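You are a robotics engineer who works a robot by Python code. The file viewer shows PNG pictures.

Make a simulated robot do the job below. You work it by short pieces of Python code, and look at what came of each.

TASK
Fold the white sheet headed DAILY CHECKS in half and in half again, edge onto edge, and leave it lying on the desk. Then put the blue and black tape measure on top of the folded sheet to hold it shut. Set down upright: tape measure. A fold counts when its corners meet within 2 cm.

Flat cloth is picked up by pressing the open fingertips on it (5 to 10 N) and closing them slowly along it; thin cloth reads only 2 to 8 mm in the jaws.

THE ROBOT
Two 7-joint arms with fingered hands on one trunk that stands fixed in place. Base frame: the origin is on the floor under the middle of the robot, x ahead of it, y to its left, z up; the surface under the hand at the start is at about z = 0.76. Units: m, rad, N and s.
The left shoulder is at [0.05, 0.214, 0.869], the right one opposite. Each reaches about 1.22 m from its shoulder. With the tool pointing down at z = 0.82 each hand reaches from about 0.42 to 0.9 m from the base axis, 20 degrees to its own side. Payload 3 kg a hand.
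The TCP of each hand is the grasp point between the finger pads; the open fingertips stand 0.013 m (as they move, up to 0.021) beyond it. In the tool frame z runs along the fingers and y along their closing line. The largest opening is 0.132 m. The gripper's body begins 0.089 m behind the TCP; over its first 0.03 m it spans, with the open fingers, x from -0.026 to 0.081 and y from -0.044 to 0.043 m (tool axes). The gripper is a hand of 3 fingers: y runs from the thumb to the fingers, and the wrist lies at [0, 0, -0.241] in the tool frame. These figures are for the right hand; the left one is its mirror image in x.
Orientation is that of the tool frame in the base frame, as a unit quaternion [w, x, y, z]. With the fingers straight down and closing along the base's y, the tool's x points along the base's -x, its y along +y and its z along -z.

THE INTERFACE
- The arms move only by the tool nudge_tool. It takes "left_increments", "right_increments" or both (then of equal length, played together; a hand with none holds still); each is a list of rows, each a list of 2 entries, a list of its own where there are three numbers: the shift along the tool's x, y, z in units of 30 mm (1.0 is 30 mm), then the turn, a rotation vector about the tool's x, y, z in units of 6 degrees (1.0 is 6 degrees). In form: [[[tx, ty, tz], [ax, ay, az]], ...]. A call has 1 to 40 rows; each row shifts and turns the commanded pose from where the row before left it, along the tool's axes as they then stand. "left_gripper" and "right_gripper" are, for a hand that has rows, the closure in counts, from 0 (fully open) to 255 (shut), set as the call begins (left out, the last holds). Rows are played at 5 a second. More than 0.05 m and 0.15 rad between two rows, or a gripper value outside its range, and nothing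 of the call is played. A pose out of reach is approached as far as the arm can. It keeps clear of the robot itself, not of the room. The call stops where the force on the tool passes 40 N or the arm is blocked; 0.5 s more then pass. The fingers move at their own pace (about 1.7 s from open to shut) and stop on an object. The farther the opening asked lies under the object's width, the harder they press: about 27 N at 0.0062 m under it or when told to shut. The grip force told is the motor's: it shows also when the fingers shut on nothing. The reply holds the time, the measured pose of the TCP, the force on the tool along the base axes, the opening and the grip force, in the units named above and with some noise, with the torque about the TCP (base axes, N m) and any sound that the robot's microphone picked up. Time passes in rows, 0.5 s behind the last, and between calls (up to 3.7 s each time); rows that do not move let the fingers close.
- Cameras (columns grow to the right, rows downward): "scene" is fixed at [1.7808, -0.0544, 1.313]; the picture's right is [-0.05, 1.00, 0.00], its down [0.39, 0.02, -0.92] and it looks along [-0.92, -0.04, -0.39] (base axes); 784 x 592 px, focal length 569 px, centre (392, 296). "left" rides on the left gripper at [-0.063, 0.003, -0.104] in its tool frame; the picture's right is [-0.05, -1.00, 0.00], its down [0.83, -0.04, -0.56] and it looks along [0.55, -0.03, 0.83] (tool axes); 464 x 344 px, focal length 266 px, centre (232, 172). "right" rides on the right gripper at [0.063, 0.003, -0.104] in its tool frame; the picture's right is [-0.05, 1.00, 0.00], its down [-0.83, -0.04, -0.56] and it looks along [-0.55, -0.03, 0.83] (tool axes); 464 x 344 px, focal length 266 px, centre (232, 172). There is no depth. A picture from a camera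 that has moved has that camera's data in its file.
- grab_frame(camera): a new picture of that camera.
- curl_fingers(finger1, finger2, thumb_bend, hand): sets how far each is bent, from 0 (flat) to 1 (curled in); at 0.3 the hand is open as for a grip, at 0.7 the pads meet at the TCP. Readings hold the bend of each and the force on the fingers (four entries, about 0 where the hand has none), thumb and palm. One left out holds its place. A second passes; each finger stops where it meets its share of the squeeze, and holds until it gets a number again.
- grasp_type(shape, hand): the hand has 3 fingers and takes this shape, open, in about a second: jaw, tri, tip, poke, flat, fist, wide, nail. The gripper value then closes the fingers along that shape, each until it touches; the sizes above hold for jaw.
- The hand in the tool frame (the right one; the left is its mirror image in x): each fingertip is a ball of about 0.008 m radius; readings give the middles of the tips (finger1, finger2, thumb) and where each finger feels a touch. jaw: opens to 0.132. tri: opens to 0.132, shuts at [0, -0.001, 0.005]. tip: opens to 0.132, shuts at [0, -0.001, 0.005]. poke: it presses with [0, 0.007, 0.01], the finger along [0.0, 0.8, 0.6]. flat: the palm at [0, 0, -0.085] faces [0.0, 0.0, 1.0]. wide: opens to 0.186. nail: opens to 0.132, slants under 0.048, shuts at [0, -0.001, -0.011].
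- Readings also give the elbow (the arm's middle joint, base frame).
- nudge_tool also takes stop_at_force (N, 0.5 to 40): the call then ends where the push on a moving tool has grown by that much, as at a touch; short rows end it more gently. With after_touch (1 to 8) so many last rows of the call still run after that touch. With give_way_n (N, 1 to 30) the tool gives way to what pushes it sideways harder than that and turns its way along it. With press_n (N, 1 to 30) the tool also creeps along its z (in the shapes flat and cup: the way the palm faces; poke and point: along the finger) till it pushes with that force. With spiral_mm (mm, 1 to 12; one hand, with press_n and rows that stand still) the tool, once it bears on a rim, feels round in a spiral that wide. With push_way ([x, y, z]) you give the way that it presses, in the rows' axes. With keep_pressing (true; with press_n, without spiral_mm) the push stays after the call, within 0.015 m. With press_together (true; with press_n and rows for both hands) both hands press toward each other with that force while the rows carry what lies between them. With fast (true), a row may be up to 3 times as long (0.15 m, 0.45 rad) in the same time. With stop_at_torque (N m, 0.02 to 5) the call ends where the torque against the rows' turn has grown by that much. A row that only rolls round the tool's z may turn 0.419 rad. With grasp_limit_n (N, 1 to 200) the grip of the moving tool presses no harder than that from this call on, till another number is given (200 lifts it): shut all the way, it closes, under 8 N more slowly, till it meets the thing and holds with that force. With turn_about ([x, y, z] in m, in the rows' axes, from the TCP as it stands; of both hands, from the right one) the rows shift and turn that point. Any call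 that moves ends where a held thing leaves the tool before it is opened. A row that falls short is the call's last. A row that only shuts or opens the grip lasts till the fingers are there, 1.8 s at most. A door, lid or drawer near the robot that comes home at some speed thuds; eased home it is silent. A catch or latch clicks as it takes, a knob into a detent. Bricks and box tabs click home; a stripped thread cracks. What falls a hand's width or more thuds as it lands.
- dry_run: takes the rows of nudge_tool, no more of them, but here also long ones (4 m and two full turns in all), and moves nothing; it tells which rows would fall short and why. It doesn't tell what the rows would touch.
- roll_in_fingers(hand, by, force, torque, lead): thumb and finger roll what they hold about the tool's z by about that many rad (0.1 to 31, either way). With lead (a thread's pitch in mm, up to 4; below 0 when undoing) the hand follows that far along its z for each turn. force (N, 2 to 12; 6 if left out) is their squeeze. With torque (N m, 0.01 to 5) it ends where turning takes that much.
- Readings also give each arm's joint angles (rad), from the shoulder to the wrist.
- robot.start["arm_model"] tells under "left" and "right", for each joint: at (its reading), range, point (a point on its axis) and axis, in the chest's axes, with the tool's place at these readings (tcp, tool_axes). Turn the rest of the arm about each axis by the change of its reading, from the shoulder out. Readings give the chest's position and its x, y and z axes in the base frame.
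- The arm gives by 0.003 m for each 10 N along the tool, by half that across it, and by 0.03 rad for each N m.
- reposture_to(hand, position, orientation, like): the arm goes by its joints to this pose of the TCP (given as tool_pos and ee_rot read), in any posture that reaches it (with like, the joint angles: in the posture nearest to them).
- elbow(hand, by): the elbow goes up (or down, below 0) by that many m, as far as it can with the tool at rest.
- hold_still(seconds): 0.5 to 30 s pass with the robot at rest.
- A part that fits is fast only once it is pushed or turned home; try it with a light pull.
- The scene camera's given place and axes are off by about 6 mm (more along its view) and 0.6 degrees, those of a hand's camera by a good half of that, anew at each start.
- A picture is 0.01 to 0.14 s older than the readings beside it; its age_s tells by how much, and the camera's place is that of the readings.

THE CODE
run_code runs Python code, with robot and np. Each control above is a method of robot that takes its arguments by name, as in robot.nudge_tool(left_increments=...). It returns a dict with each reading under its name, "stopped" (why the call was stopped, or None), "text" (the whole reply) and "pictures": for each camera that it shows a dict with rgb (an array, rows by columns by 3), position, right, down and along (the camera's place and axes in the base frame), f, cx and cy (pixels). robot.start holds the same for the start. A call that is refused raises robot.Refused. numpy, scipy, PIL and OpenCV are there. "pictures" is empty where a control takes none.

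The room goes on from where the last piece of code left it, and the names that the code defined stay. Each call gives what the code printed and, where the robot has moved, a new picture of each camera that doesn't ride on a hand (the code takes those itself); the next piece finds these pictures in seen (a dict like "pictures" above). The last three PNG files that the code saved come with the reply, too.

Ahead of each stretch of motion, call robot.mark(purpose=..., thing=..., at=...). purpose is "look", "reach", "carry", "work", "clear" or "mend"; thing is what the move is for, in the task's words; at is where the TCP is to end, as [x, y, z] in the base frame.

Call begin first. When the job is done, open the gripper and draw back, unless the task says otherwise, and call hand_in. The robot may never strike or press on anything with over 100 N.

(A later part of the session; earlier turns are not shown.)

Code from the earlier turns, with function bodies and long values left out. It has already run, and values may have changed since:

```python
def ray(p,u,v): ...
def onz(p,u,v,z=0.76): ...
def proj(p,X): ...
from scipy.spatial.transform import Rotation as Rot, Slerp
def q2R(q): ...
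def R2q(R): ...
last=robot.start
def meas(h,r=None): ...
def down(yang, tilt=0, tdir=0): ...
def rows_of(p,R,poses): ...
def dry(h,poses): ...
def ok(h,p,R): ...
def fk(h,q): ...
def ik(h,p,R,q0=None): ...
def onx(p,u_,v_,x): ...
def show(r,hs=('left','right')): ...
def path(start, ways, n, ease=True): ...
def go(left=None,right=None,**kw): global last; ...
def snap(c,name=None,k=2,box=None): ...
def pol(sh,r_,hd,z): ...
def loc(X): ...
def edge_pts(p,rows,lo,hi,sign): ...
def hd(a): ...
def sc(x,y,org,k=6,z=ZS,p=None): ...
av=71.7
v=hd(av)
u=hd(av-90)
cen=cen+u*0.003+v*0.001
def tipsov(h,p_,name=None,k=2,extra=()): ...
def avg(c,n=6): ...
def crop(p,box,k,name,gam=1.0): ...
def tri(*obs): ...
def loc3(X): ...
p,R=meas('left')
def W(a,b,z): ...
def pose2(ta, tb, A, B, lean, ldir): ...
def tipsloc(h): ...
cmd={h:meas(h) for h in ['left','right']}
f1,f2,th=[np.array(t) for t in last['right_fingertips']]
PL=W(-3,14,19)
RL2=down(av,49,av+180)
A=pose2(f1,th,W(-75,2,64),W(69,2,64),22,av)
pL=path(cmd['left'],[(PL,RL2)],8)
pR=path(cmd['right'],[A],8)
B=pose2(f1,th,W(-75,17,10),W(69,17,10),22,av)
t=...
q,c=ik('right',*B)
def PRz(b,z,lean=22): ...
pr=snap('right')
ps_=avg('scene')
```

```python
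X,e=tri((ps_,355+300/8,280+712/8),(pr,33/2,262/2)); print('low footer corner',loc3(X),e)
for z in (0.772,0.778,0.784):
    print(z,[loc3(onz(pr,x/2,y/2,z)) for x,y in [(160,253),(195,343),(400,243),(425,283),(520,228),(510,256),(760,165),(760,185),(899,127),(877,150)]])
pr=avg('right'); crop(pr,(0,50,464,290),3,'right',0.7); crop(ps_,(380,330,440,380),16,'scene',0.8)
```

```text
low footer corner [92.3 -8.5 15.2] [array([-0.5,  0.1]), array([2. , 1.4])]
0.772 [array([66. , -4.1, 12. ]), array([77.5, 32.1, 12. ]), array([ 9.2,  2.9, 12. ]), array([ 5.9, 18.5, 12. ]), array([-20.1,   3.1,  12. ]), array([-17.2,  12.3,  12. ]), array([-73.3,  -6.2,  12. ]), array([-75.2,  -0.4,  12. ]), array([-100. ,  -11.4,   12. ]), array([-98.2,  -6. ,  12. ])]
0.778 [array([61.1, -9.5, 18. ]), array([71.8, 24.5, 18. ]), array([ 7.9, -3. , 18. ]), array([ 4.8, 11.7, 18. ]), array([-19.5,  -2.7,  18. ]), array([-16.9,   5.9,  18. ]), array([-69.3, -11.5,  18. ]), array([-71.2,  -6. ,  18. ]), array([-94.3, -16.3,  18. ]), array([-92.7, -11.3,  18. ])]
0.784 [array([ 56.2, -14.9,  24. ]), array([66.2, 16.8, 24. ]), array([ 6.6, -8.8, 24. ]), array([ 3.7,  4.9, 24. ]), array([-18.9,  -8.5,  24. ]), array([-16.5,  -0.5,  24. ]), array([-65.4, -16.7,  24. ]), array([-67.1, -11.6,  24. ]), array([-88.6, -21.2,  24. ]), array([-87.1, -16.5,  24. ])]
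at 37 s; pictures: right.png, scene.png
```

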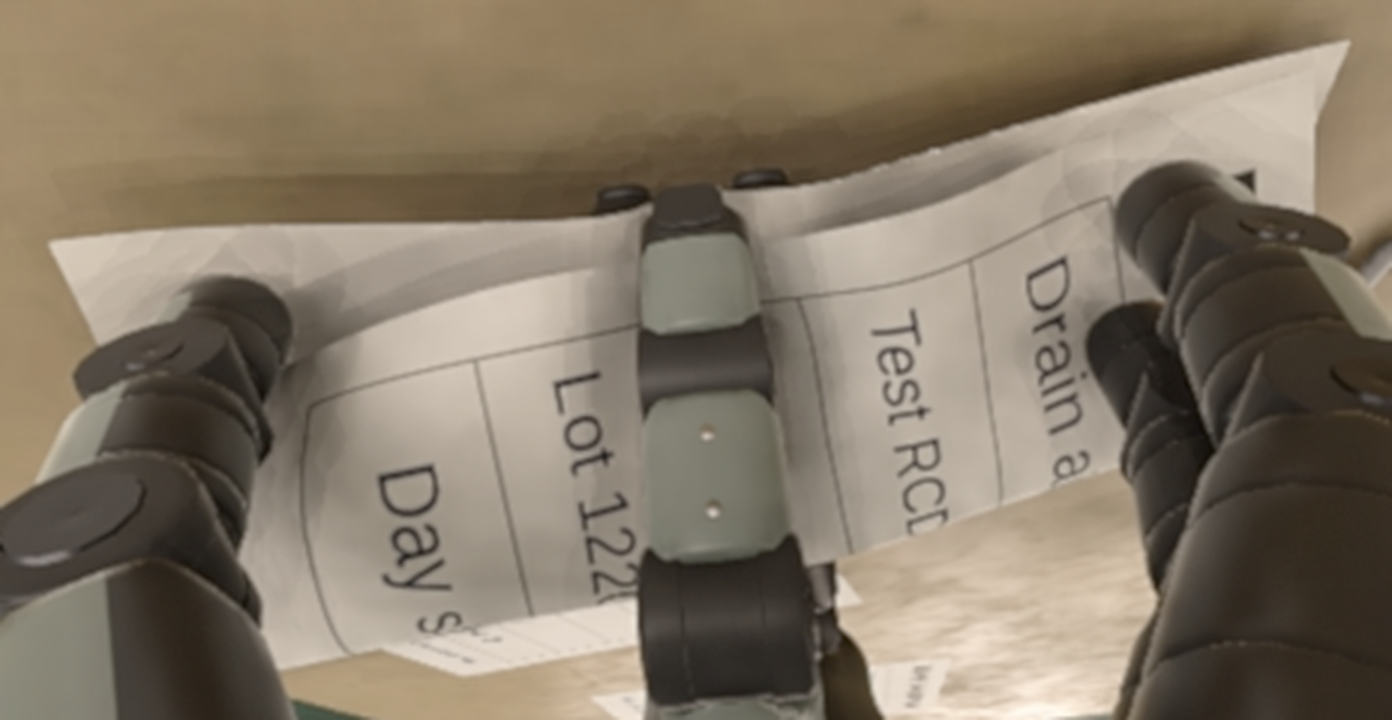

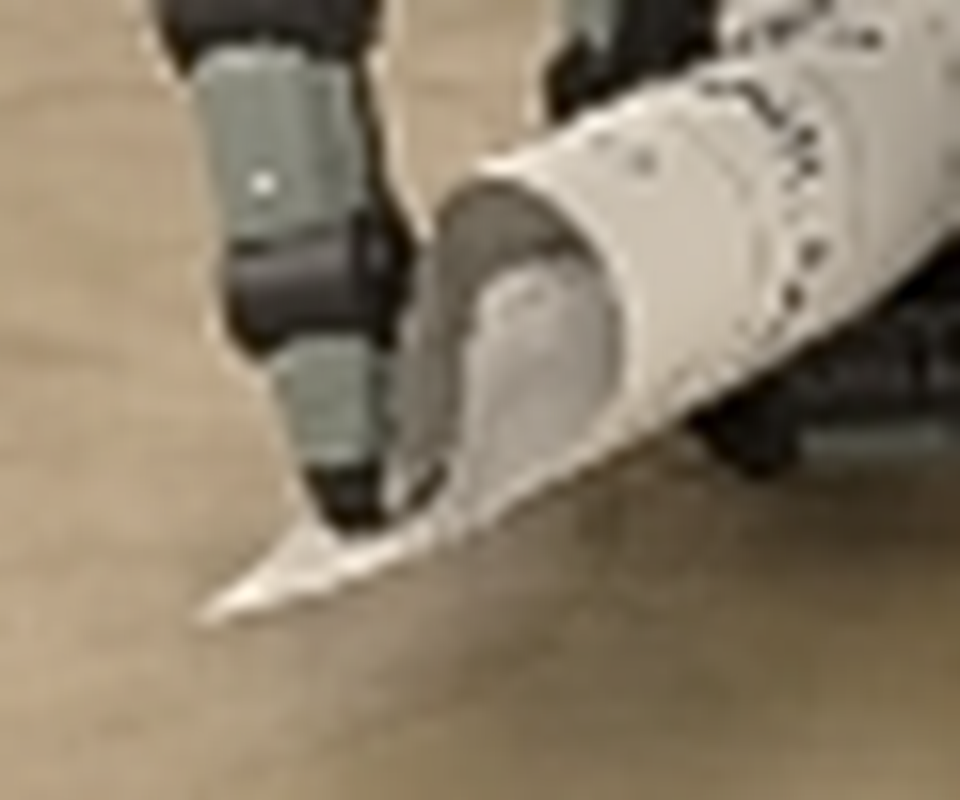

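```python
def PR2(bf,bt,z,lean=22): return pose2(f1,th,W(-75,bf,z),W(69,bt,z),lean,av)
r=go(right=path(cmd['right'],[PR2(8.5,-1,22),PR2(12,1,13)],7)); print(tipsloc('right'))
pr=avg('right',3); crop(pr,(0,50,464,290),3,'right',0.7); ps_=avg('scene'); crop(ps_,(365,300,465,390),10,'scene',0.8)
```

```text
t 38.6 stopped None
right pos [0.7864, -0.0505, 0.7813] F [0.4, -0.6, -0.5] T [0.01, -0.01, 0.03] w 0.1283 g 0.1 ff [0.0, 0.0, 0.0, 0.0, 0.1, 0.0]
  tips [[0.7192, -0.0261, 0.7747], [0.7275, -0.0066, 0.7838], [0.8518, -0.0813, 0.7746]] bend [0.32, 0.31, 0.31]
[[-73.6, 13.2, 14.7], [-71.8, 34.4, 23.8], [69.7, 2.5, 14.6]]
at 39 s; pictures: scene, right.png, scene.png
```

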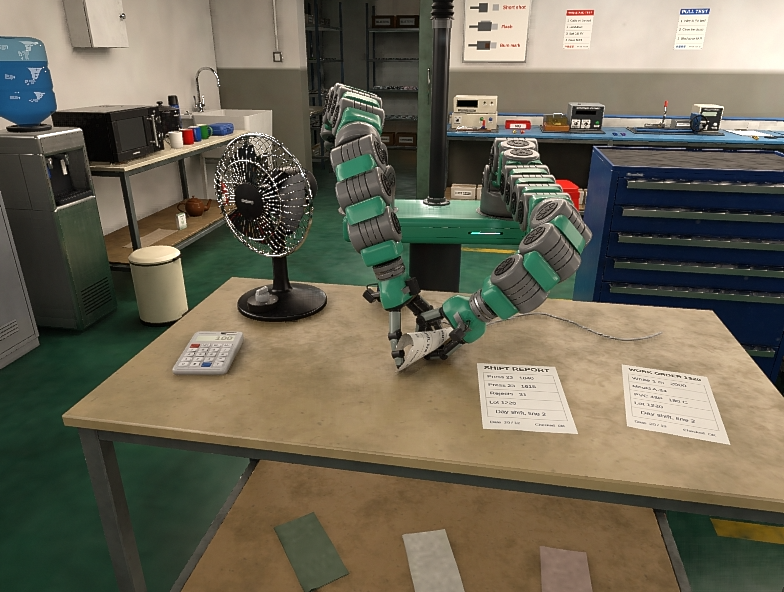

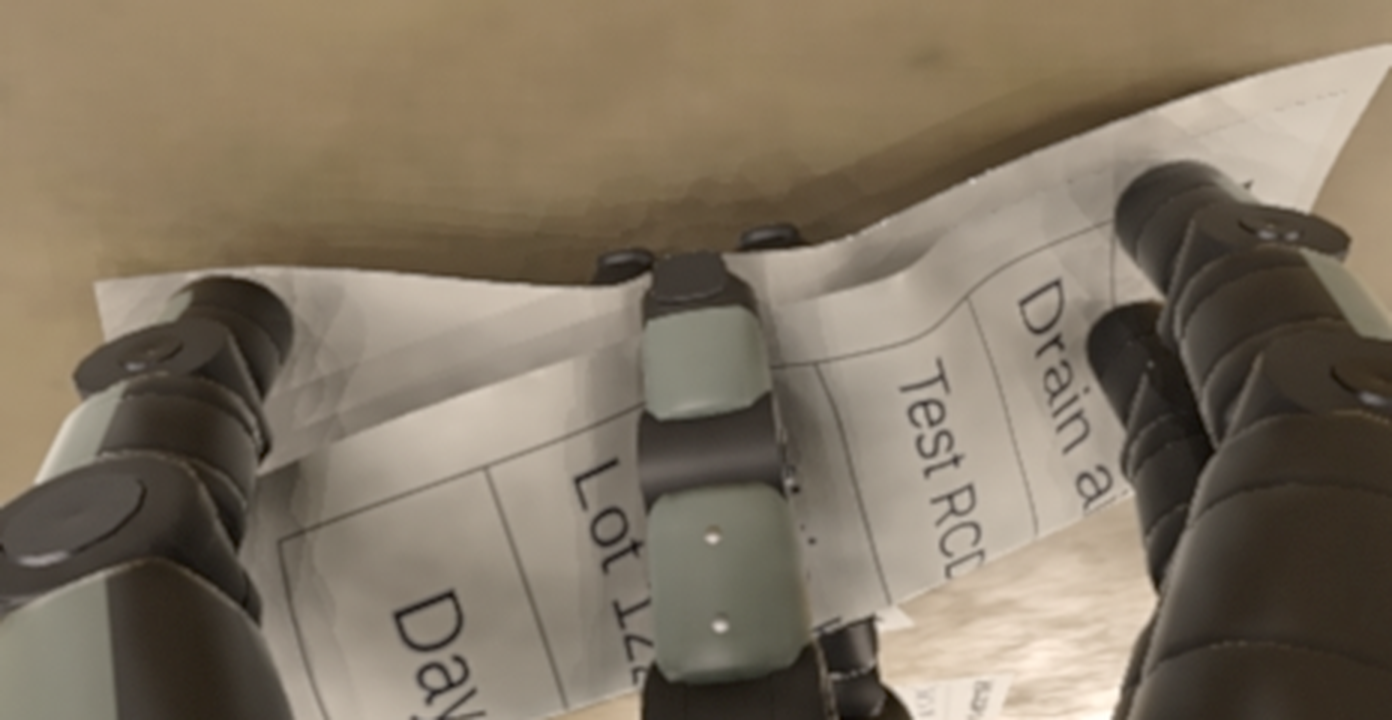

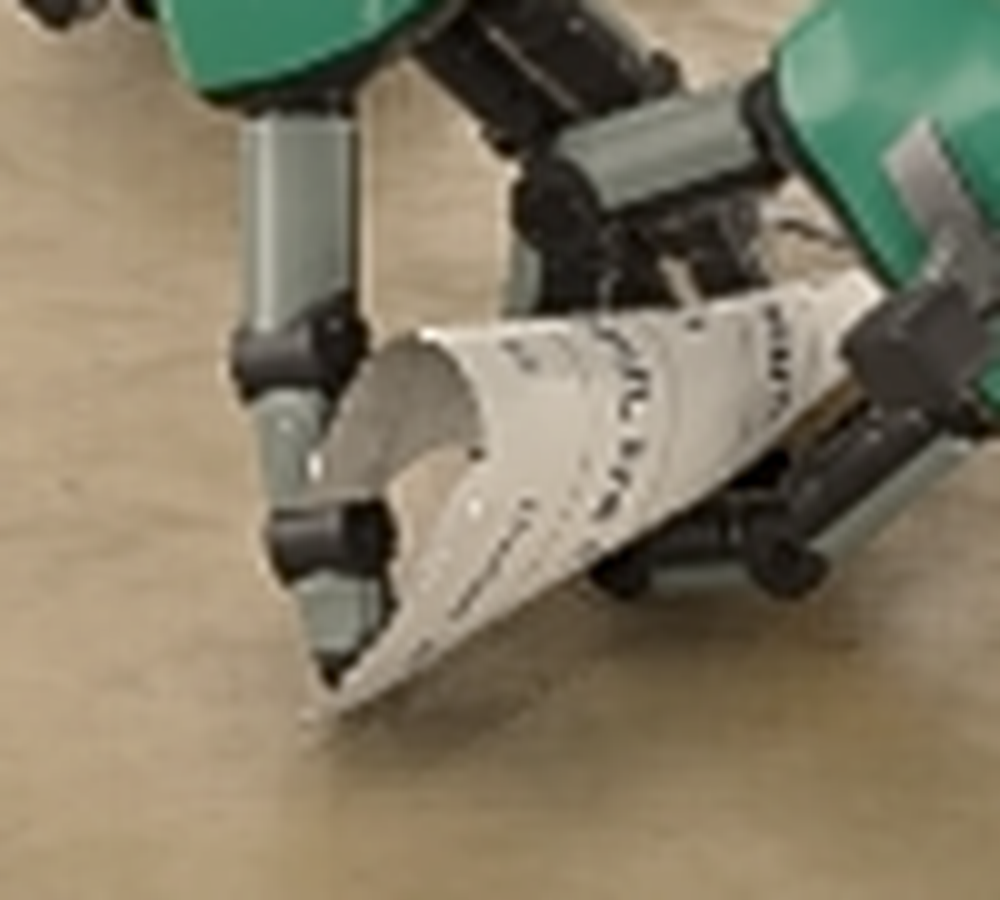

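```python
r=go(right=path(cmd['right'],[PR2(14,6,9)],3))
dn=lambda h:[float(x) for x in cmd[h][1].T@np.array([0,0,-1.])]
r=go(right=[cmd['right']]*5,press_n=12,push_way=dn('right'),keep_pressing=True); print(tipsloc('right'))
pr=avg('right',3); crop(pr,(0,50,464,290),3,'right',0.7); ps_=avg('scene'); crop(ps_,(365,300,465,390),10,'scene',0.8)
```

```text
t 39.7 stopped None
right pos [0.786, -0.0477, 0.776] F [-0.3, -0.2, 1.6] T [-0.04, -0.01, -0.03] w 0.1274 g 0.0 ff [0.0, 0.0, 0.1, 0.0, 0.1, 0.1]
  tips [[0.7183, -0.0248, 0.7693], [0.7261, -0.0051, 0.7783], [0.8521, -0.077, 0.7694]] bend [0.32, 0.31, 0.32]
t 40.8 stopped None
right pos [0.7855, -0.0476, 0.7744] F [-2.6, 0.4, 11.9] T [-0.17, -0.3, -0.05] w 0.1266 g 0.1 ff [0.5, 0.1, 0.0, 0.1, 7.6, 0.0]
  tips [[0.718, -0.0244, 0.7669], [0.7258, -0.0047, 0.7759], [0.8515, -0.0773, 0.7686]] bend [0.32, 0.32, 0.32]
[[-75.3, 14.5, 6.9], [-74.0, 35.7, 15.9], [68.1, 6.2, 8.6]]
at 41 s; pictures: scene, right.png, scene.png
```

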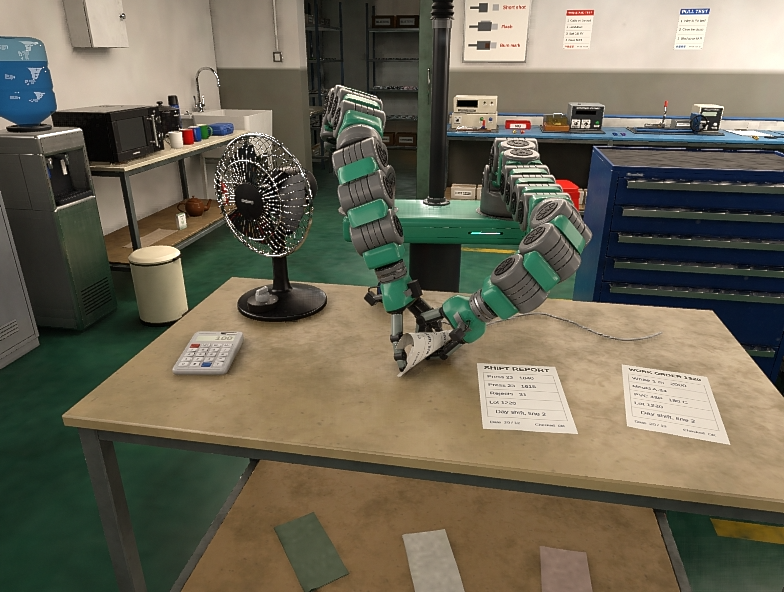

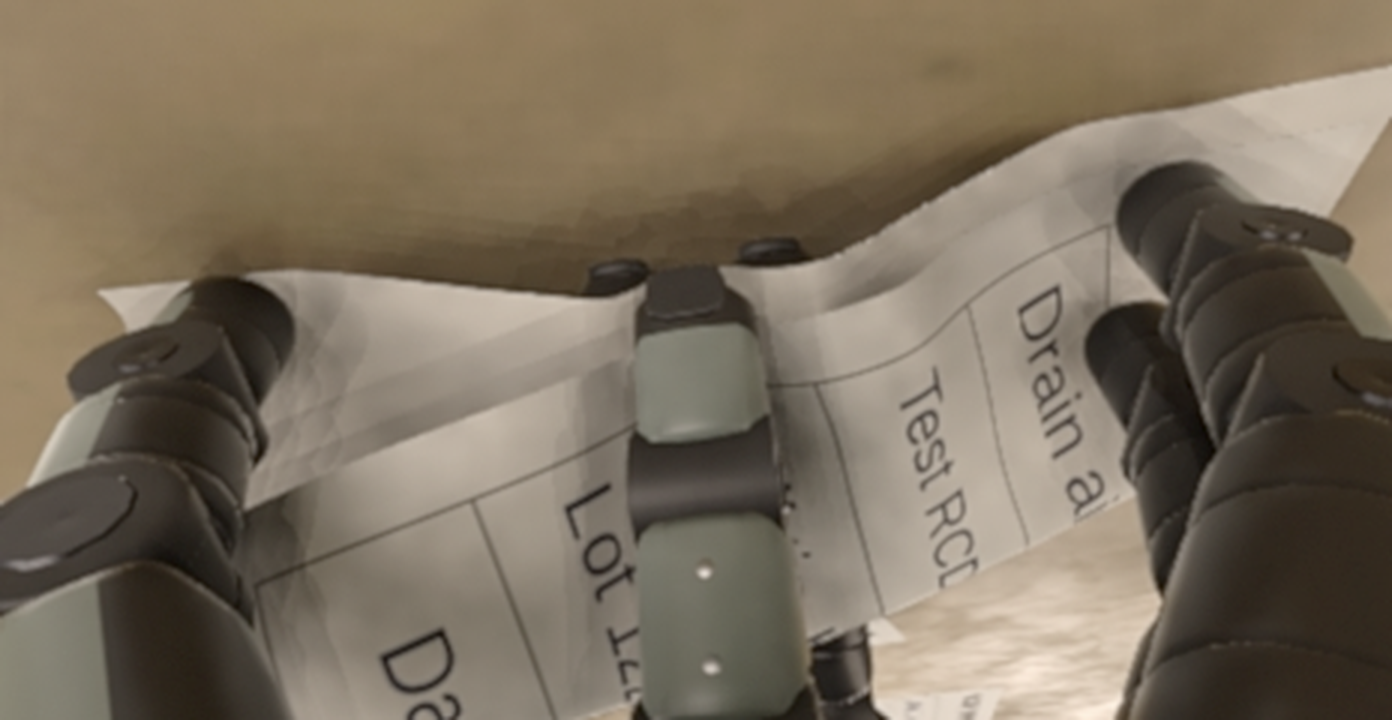

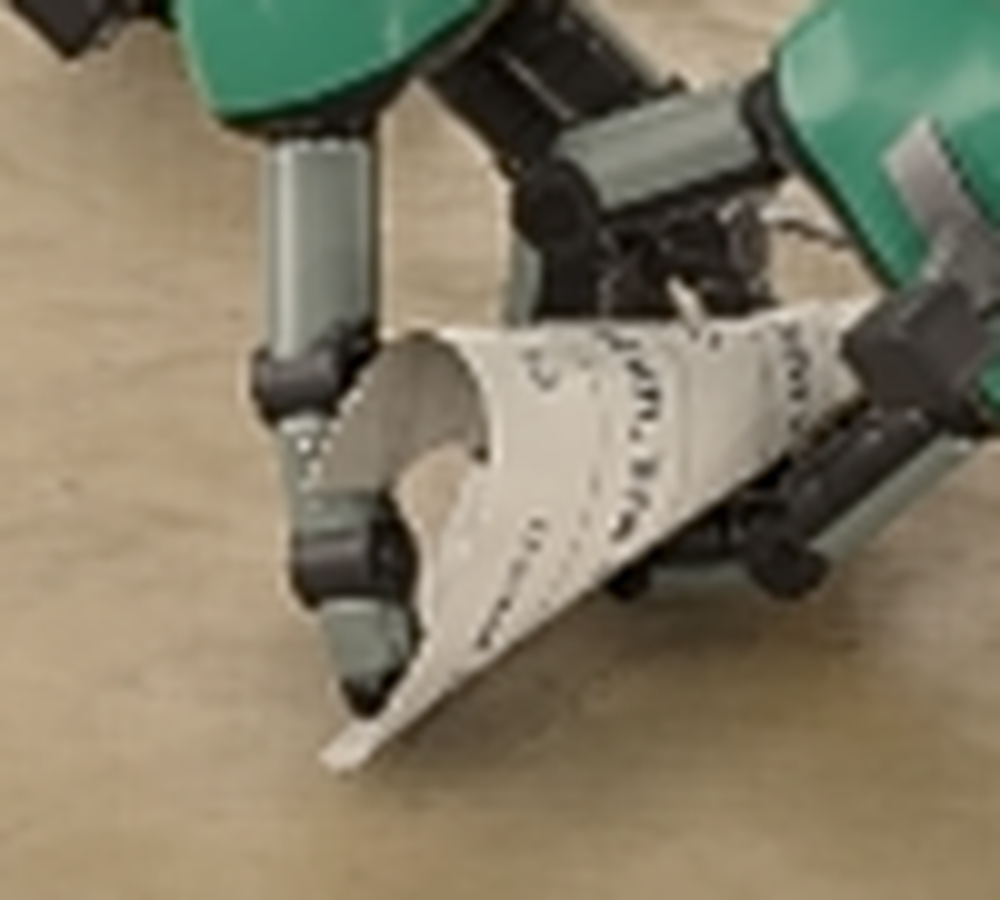

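```python
p,R=cmd['left']; end=p+v*0.085+[0,0,0.022]
robot.mark(purpose='clear',thing='white sheet headed DAILY CHECKS',at=end.tolist())
last=r=robot.curl_fingers(thumb_bend=0.43,hand='left'); show(r); print(tipsloc('left'))
r=go(left=path((p,R),[(p+v*0.012+[0,0,0.002],R),(p+v*0.055+[0,0,0.006],R),(end,R)],11)); show(r,['right']); print(tipsloc('left'))
pr=avg('right',3); crop(pr,(0,50,464,290),3,'right',0.7); ps_=avg('scene'); crop(ps_,(365,290,485,390),9,'scene',0.8); pl=snap('left')
```

```text
t 42.1 stopped None
left pos [0.7839, -0.0479, 0.7782] F [0.1, -0.5, -1.8] T [-0.03, 0.05, 0.0] w 0.0289 g 0.1 ff [0.1, 0.1, 0.0, 0.1, 0.0, 0.0]
  tips [[0.7944, -0.0545, 0.7812], [0.7719, -0.0457, 0.7792], [0.7737, -0.0806, 0.8097]] bend [0.75, 0.75, 0.51]
right pos [0.7855, -0.0475, 0.7739] F [-2.8, 0.6, 11.2] T [-0.24, -0.39, -0.09] w 0.1243 g 0.0 ff [0.5, 0.1, 0.1, 0.0, 7.7, 0.1]
  tips [[0.7166, -0.025, 0.768], [0.7275, -0.0054, 0.7764], [0.8516, -0.077, 0.7681]] bend [0.32, 0.32, 0.32]
[[6.7, 9.9, 21.2], [-17.4, 11.1, 19.2], [-4.7, -21.4, 49.7]]
t 43.2 stopped None
left pos [0.7872, -0.0378, 0.7792] F [1.5, -0.7, -0.6] T [0.01, -0.01, 0.0] w 0.0359 g 0.2 ff [0.0, 0.0, 0.0, 0.0, 0.0, 0.1]
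  tips [[0.7977, -0.0444, 0.7823], [0.7746, -0.0364, 0.7804], [0.7751, -0.0748, 0.8169]] bend [0.76, 0.75, 0.45]
t 43.2 stopped None
right pos [0.7857, -0.0477, 0.7744] F [-2.4, 0.1, 12.5] T [-0.22, -0.38, -0.04] w 0.127 g 0.1 ff [0.2, 0.1, 0.1, 0.1, 8.1, 0.0]
  tips [[0.7166, -0.0248, 0.7672], [0.7266, -0.0053, 0.7763], [0.8518, -0.0772, 0.7685]] bend [0.31, 0.31, 0.32]
[[6.7, 20.5, 22.3], [-17.7, 20.8, 20.4], [-5.2, -15.5, 56.9]]
at 43 s; pictures: scene, right.png, scene.png, left.png
```

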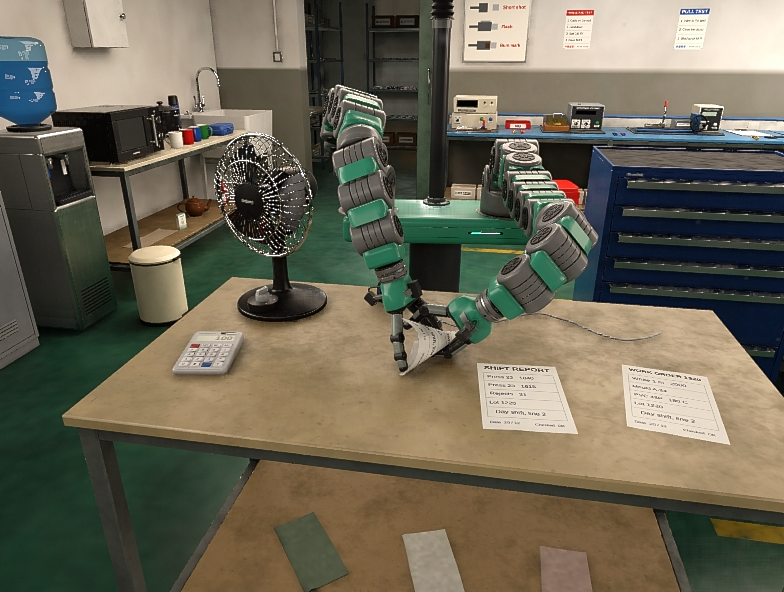

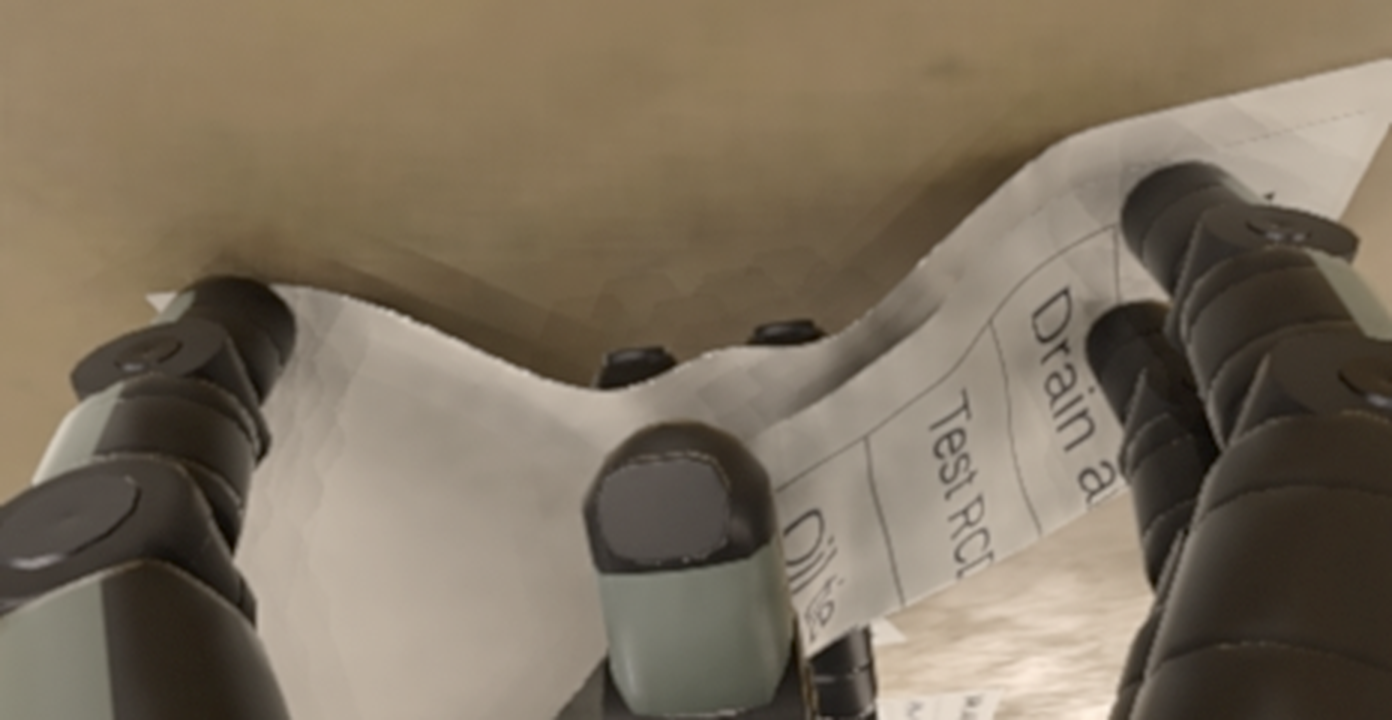

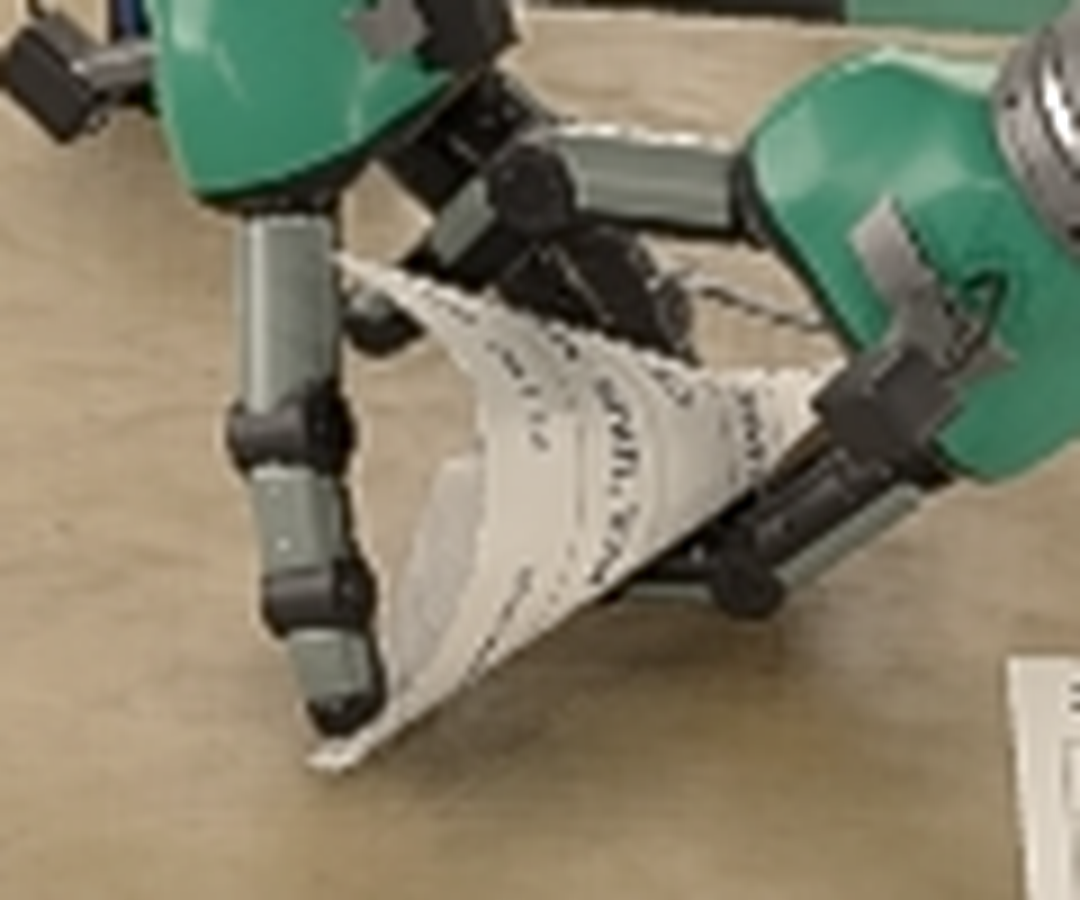

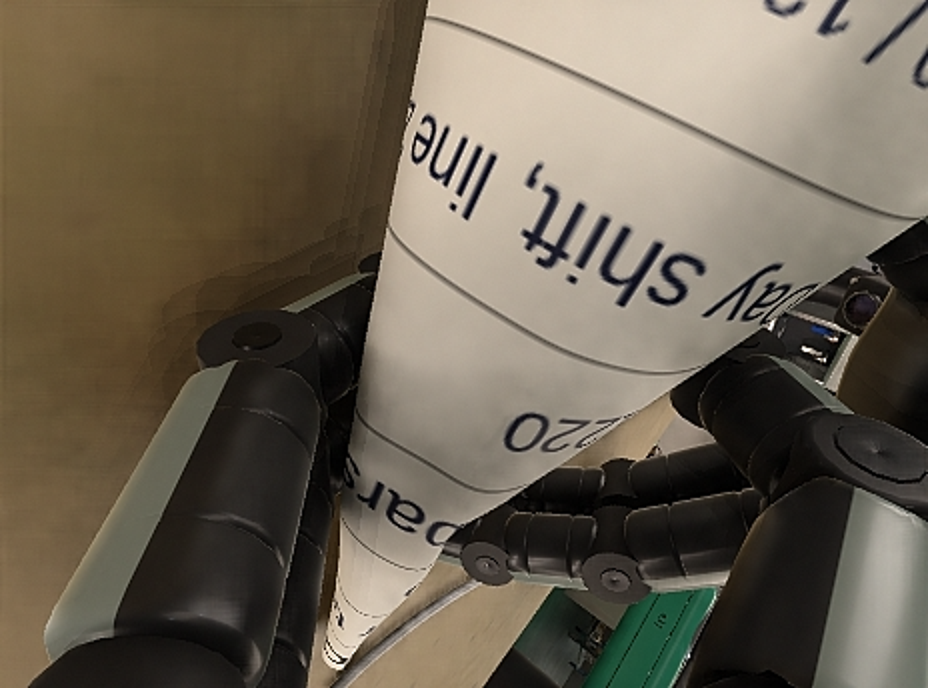

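```python
print(r['text'])
```

```text
t: 43.2
left_tool_pos: [0.7872, -0.0378, 0.7792]
left_ee_rot: [-0.068, 0.145, 0.898, -0.409]
left_wrist_force: [1.5, -0.7, -0.6]
left_wrist_torque: [0.01, -0.01, 0.0]
left_grip_width: 0.0359
left_grasp_force: 0.2
left_shape: fingers
left_bend: [0.76, 0.75, 0.45]
left_finger forces: [0.0, 0.0, 0.0, 0.0, 0.0, 0.1]
left_fingertips: [[-0.012, -0.0043, 0.0002], [0.0124, -0.0026, 0.0013], [-0.0001, -0.054, 0.0047]]
left_joint angles: [-0.049, 0.585, 0.044, -0.068, 0.862, 0.634, 1.405]
left_elbow: [0.6139, 0.2148, 0.9929]
left hand out of reach, approached as far as the arm can: row 3 (row 3: the arm can't take that pose from this posture; short by 0.008 m and 0.0 rad)
right_tool_pos: [0.7857, -0.0477, 0.7744]
right_ee_rot: [0.156, -0.521, 0.831, 0.116]
right_wrist_force: [-2.4, 0.1, 12.5]
right_still pressing with: 12
right_wrist_torque: [-0.22, -0.38, -0.04]
right_grip_width: 0.127
right_grasp_force: 0.1
right_shape: jaw
right_bend: [0.31, 0.31, 0.32]
right_finger forces: [0.2, 0.1, 0.1, 0.1, 8.1, 0.0]
right_fingertips: [[0.0119, 0.072, 0.0052], [-0.0118, 0.0716, 0.0051], [-0.0003, -0.0725, 0.0041]]
right_touch: [-, -, [0.0059, -0.0794, 0.0108]]
right_joint angles: [0.353, 0.363, -0.328, 0.211, 0.735, 0.33, -2.789]
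right_elbow: [0.537, -0.1855, 1.17]
left joints allow a turn about the tool's z of: [4.363, -1.571]
chest position: [-0.0006, 0.0003, 0.9541]
chest axes: [[1.0, 0.0, 0.0001], [0.0, 1.0, 0.0], [-0.0001, 0.0, 1.0]]
at 43 s; pictures: none, as the robot has not moved
```

```python
cmd['left']=meas('left'); p,R=cmd['left']; e=hd(100)
end=p+e*0.082+[0,0,0.016]
pL=path((p,R),[(p+e*0.05+[0,0,0.001],R),(end,R)],10)
t=dry('left',pL); print(t)
if 'short' not in t:
    robot.mark(purpose='clear',thing='white sheet headed DAILY CHECKS',at=end.tolist())
    r=go(left=pL); show(r,['right']); print(tipsloc('left'))
    pr=avg('right',3); crop(pr,(0,50,464,344),3,'right',0.7); ps_=avg('scene'); crop(ps_,(365,290,495,390),8,'scene',0.8); pl=snap('left')
```

```text
every row is in reach
left fingertips at the last pose, as now bent (base frame): [[0.784, 0.038, 0.8], [0.761, 0.045, 0.798], [0.762, 0.008, 0.835]]
t 45.7 stopped None
left pos [0.7734, 0.0442, 0.797] F [0.4, -0.1, 1.2] T [0.04, -0.01, 0.0] w 0.0359 g 0.1 ff [0.0, 0.0, 0.0, 0.0, 0.0, 0.0]
  tips [[0.7839, 0.0376, 0.8001], [0.7608, 0.0456, 0.7981], [0.7612, 0.007, 0.8345]] bend [0.76, 0.75, 0.45]
t 45.7 stopped None
right pos [0.7858, -0.0476, 0.7743] F [-1.3, -0.3, 12.1] T [-0.23, -0.33, -0.08] w 0.127 g 0.0 ff [0.6, 0.1, 0.1, 0.1, 8.4, 0.0]
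  tips [[0.7167, -0.0248, 0.767], [0.7272, -0.0056, 0.7742], [0.852, -0.077, 0.7686]] bend [0.31, 0.32, 0.32]
[[-32.2, 94.0, 40.1], [-56.6, 94.3, 38.1], [-44.1, 57.8, 74.5]]
at 46 s; pictures: scene, right.png, scene.png, left.png
```

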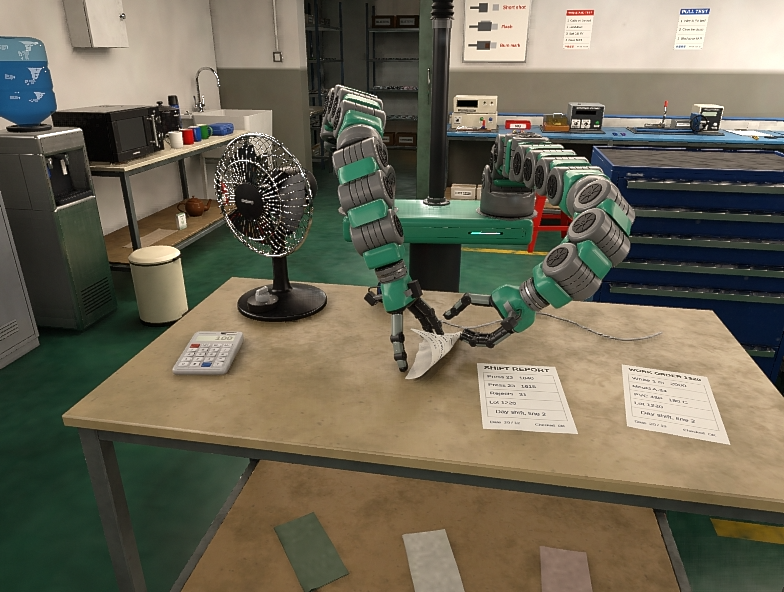

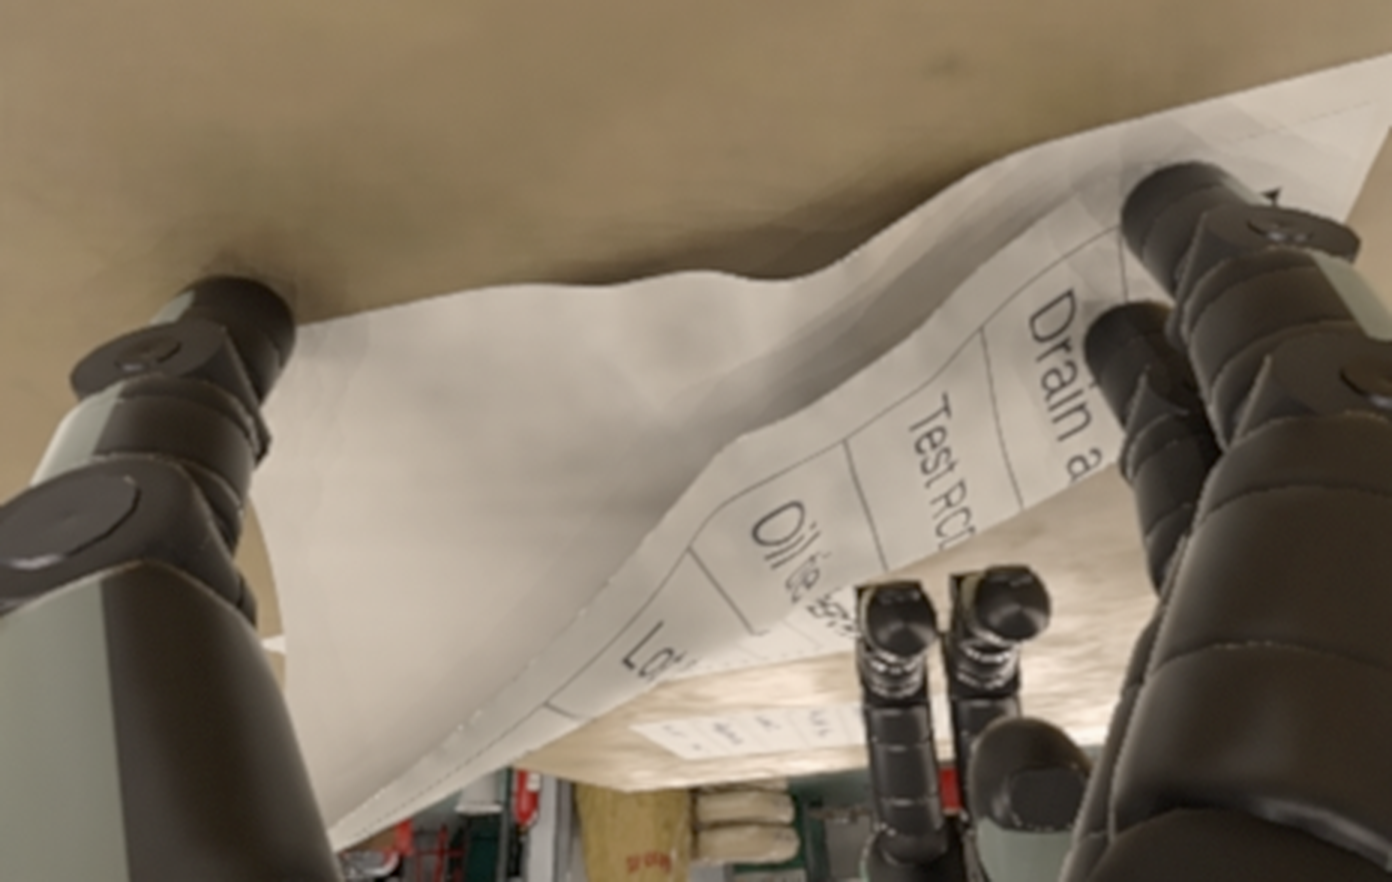

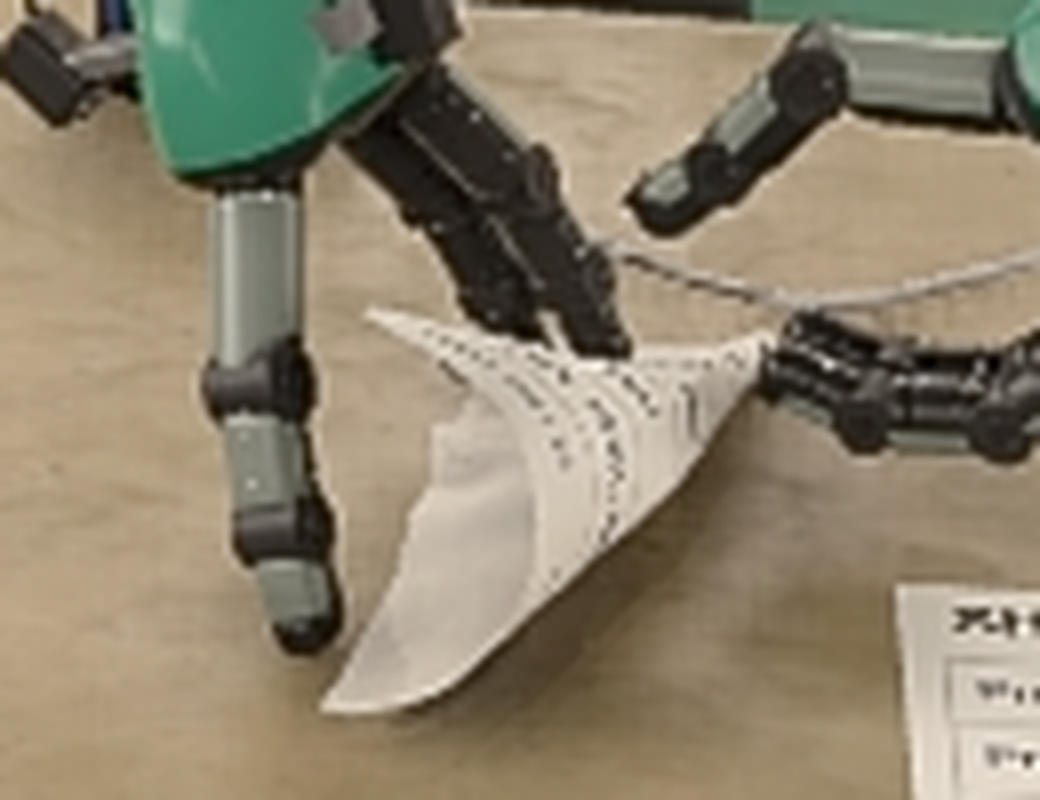

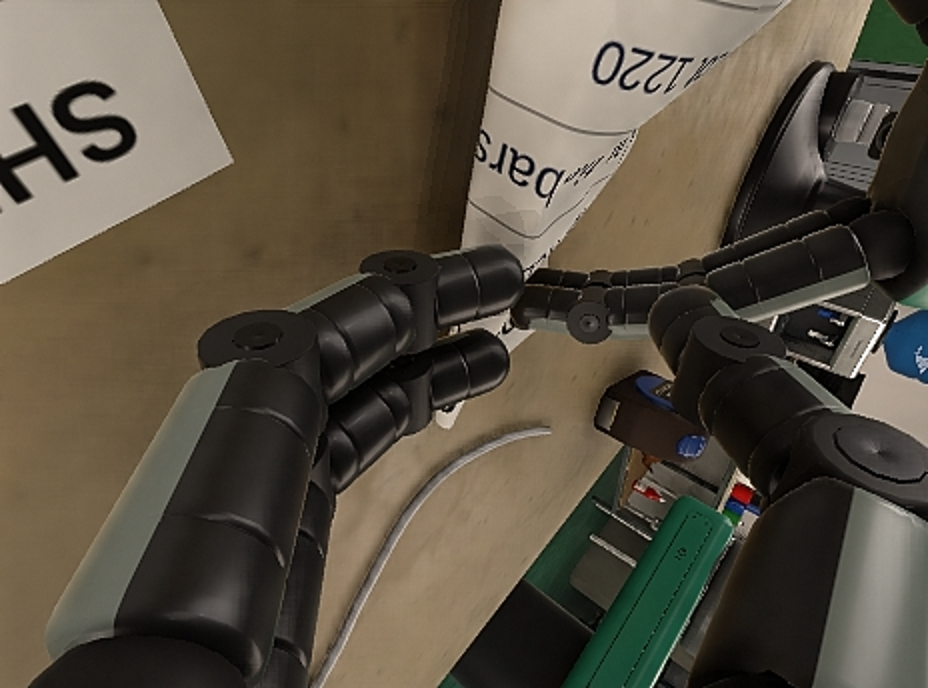

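```python
print('footer low corner',loc3(onz(ps_,365+320/8,290+712/8,0.7607)))
for x,y in [(1390,55),(1200,103),(1030,148),(700,270),(520,284),(300,324)]:
    print((x,y),loc3(onz(pr,x/3,50+y/3,0.7607)))
print('top edge at header',[loc3(onz(pr,x/3,50+y/3,0.7615)) for x,y in [(1375,103),(1250,135),(1060,195)]])
print('L cam back line',[loc3(onz(pl,x/2,y/2,0.768)) for x,y in [(500,2),(462,245),(438,422)]])
print('scene',[loc3(onz(ps_,365+x/8,290+y/8,z)) for x,y,z in [(775,335,0.768),(680,490,0.765),(440,700,0.762)]])
```

```text
footer low corner [93.8 17.6  0.7]
(1390, 55) [-97.8  -6.    0.7]
(1200, 103) [-75.6  -3.1   0.7]
(1030, 148) [-54.    0.    0.7]
(700, 270) [-4.2 15.2  0.7]
(520, 284) [25.4 11.9  0.7]
(300, 324) [65.4 13.4  0.7]
top edge at header [array([-99.1,   1.3,   1.5]), array([-84.1,   3.5,   1.5]), array([-59.7,   9.7,   1.5])]
L cam back line [array([16.7, 54.5,  8. ]), array([-44.3,  63.6,   8. ]), array([-109.7,   71.1,    8. ])]
scene [array([-116.2,   69.7,    8. ]), array([-30.4,  68. ,   5. ]), array([80.9, 42.3,  2. ])]
at 46 s; pictures: none, as the robot has not moved
```

```python
def Lp(a,b,z,dirn=-101,lean=35): return (W(a,b,z),down(dirn+180,lean,dirn))
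cmd['left']=meas('left')
pL=path(cmd['left'],[Lp(-70,84,48,-104,42),Lp(-93,68,42),Lp(-93,58,23)],11)
t=dry('left',pL); print(t)
if 'short' not in t:
    robot.mark(purpose='work',thing='white sheet headed DAILY CHECKS',at=W(-93,58,18).tolist())
    r=go(left=pL,left_gripper=250); print(tipsloc('left'))
    r=go(left=[cmd['left']]*4,press_n=12,push_way=dn('left')); show(r,['right']); print(tipsloc('left'))
    pr=avg('right',3); crop(pr,(0,50,464,344),3,'right',0.7); ps_=avg('scene'); crop(ps_,(365,290,495,390),8,'scene',0.8); pl=snap('left')
```

```text
every row is in reach
left fingertips at the last pose, as now bent (base frame): [[0.726, 0.017, 0.785], [0.703, 0.022, 0.784], [0.706, -0.023, 0.811]]
t 48.5 stopped None
left pos [0.7158, 0.0234, 0.7834] F [-0.6, 1.1, 1.3] T [0.02, 0.01, -0.04] w 0.0064 g 3.8 ff [0.0, 0.0, 0.0, 0.1, 0.1, 0.0]
  tips [[0.7279, 0.0257, 0.7742], [0.705, 0.0301, 0.7746], [0.7129, 0.0098, 0.7879]] bend [0.69, 0.69, 0.67]
[[-81.5, 65.1, 14.2], [-104.8, 62.1, 14.6], [-90.8, 45.4, 27.9]]
t 49.8 stopped None
left pos [0.7164, 0.0226, 0.7771] F [-1.1, 0.6, 5.9] T [0.02, -0.02, 0.02] w 0.0023 g 0.0 ff [0.0, 0.0, 0.1, 0.0, 0.1, 0.0]
  tips [[0.7292, 0.0235, 0.7686], [0.7056, 0.0281, 0.7688], [0.7138, 0.0123, 0.779]] bend [0.7, 0.7, 0.69]
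t 49.8 stopped None
right pos [0.7859, -0.0478, 0.7742] F [-0.5, -0.2, 11.3] T [-0.19, -0.32, 0.02] w 0.1259 g 0.0 ff [0.9, 0.1, 0.0, 0.0, 8.2, 0.0]
  tips [[0.7187, -0.0256, 0.7673], [0.7273, -0.0058, 0.7743], [0.8521, -0.0772, 0.7683]] bend [0.32, 0.32, 0.32]
[[-79.7, 63.5, 8.6], [-103.5, 60.4, 8.8], [-90.8, 48.0, 19.0]]
at 50 s; pictures: scene, right.png, scene.png, left.png
```

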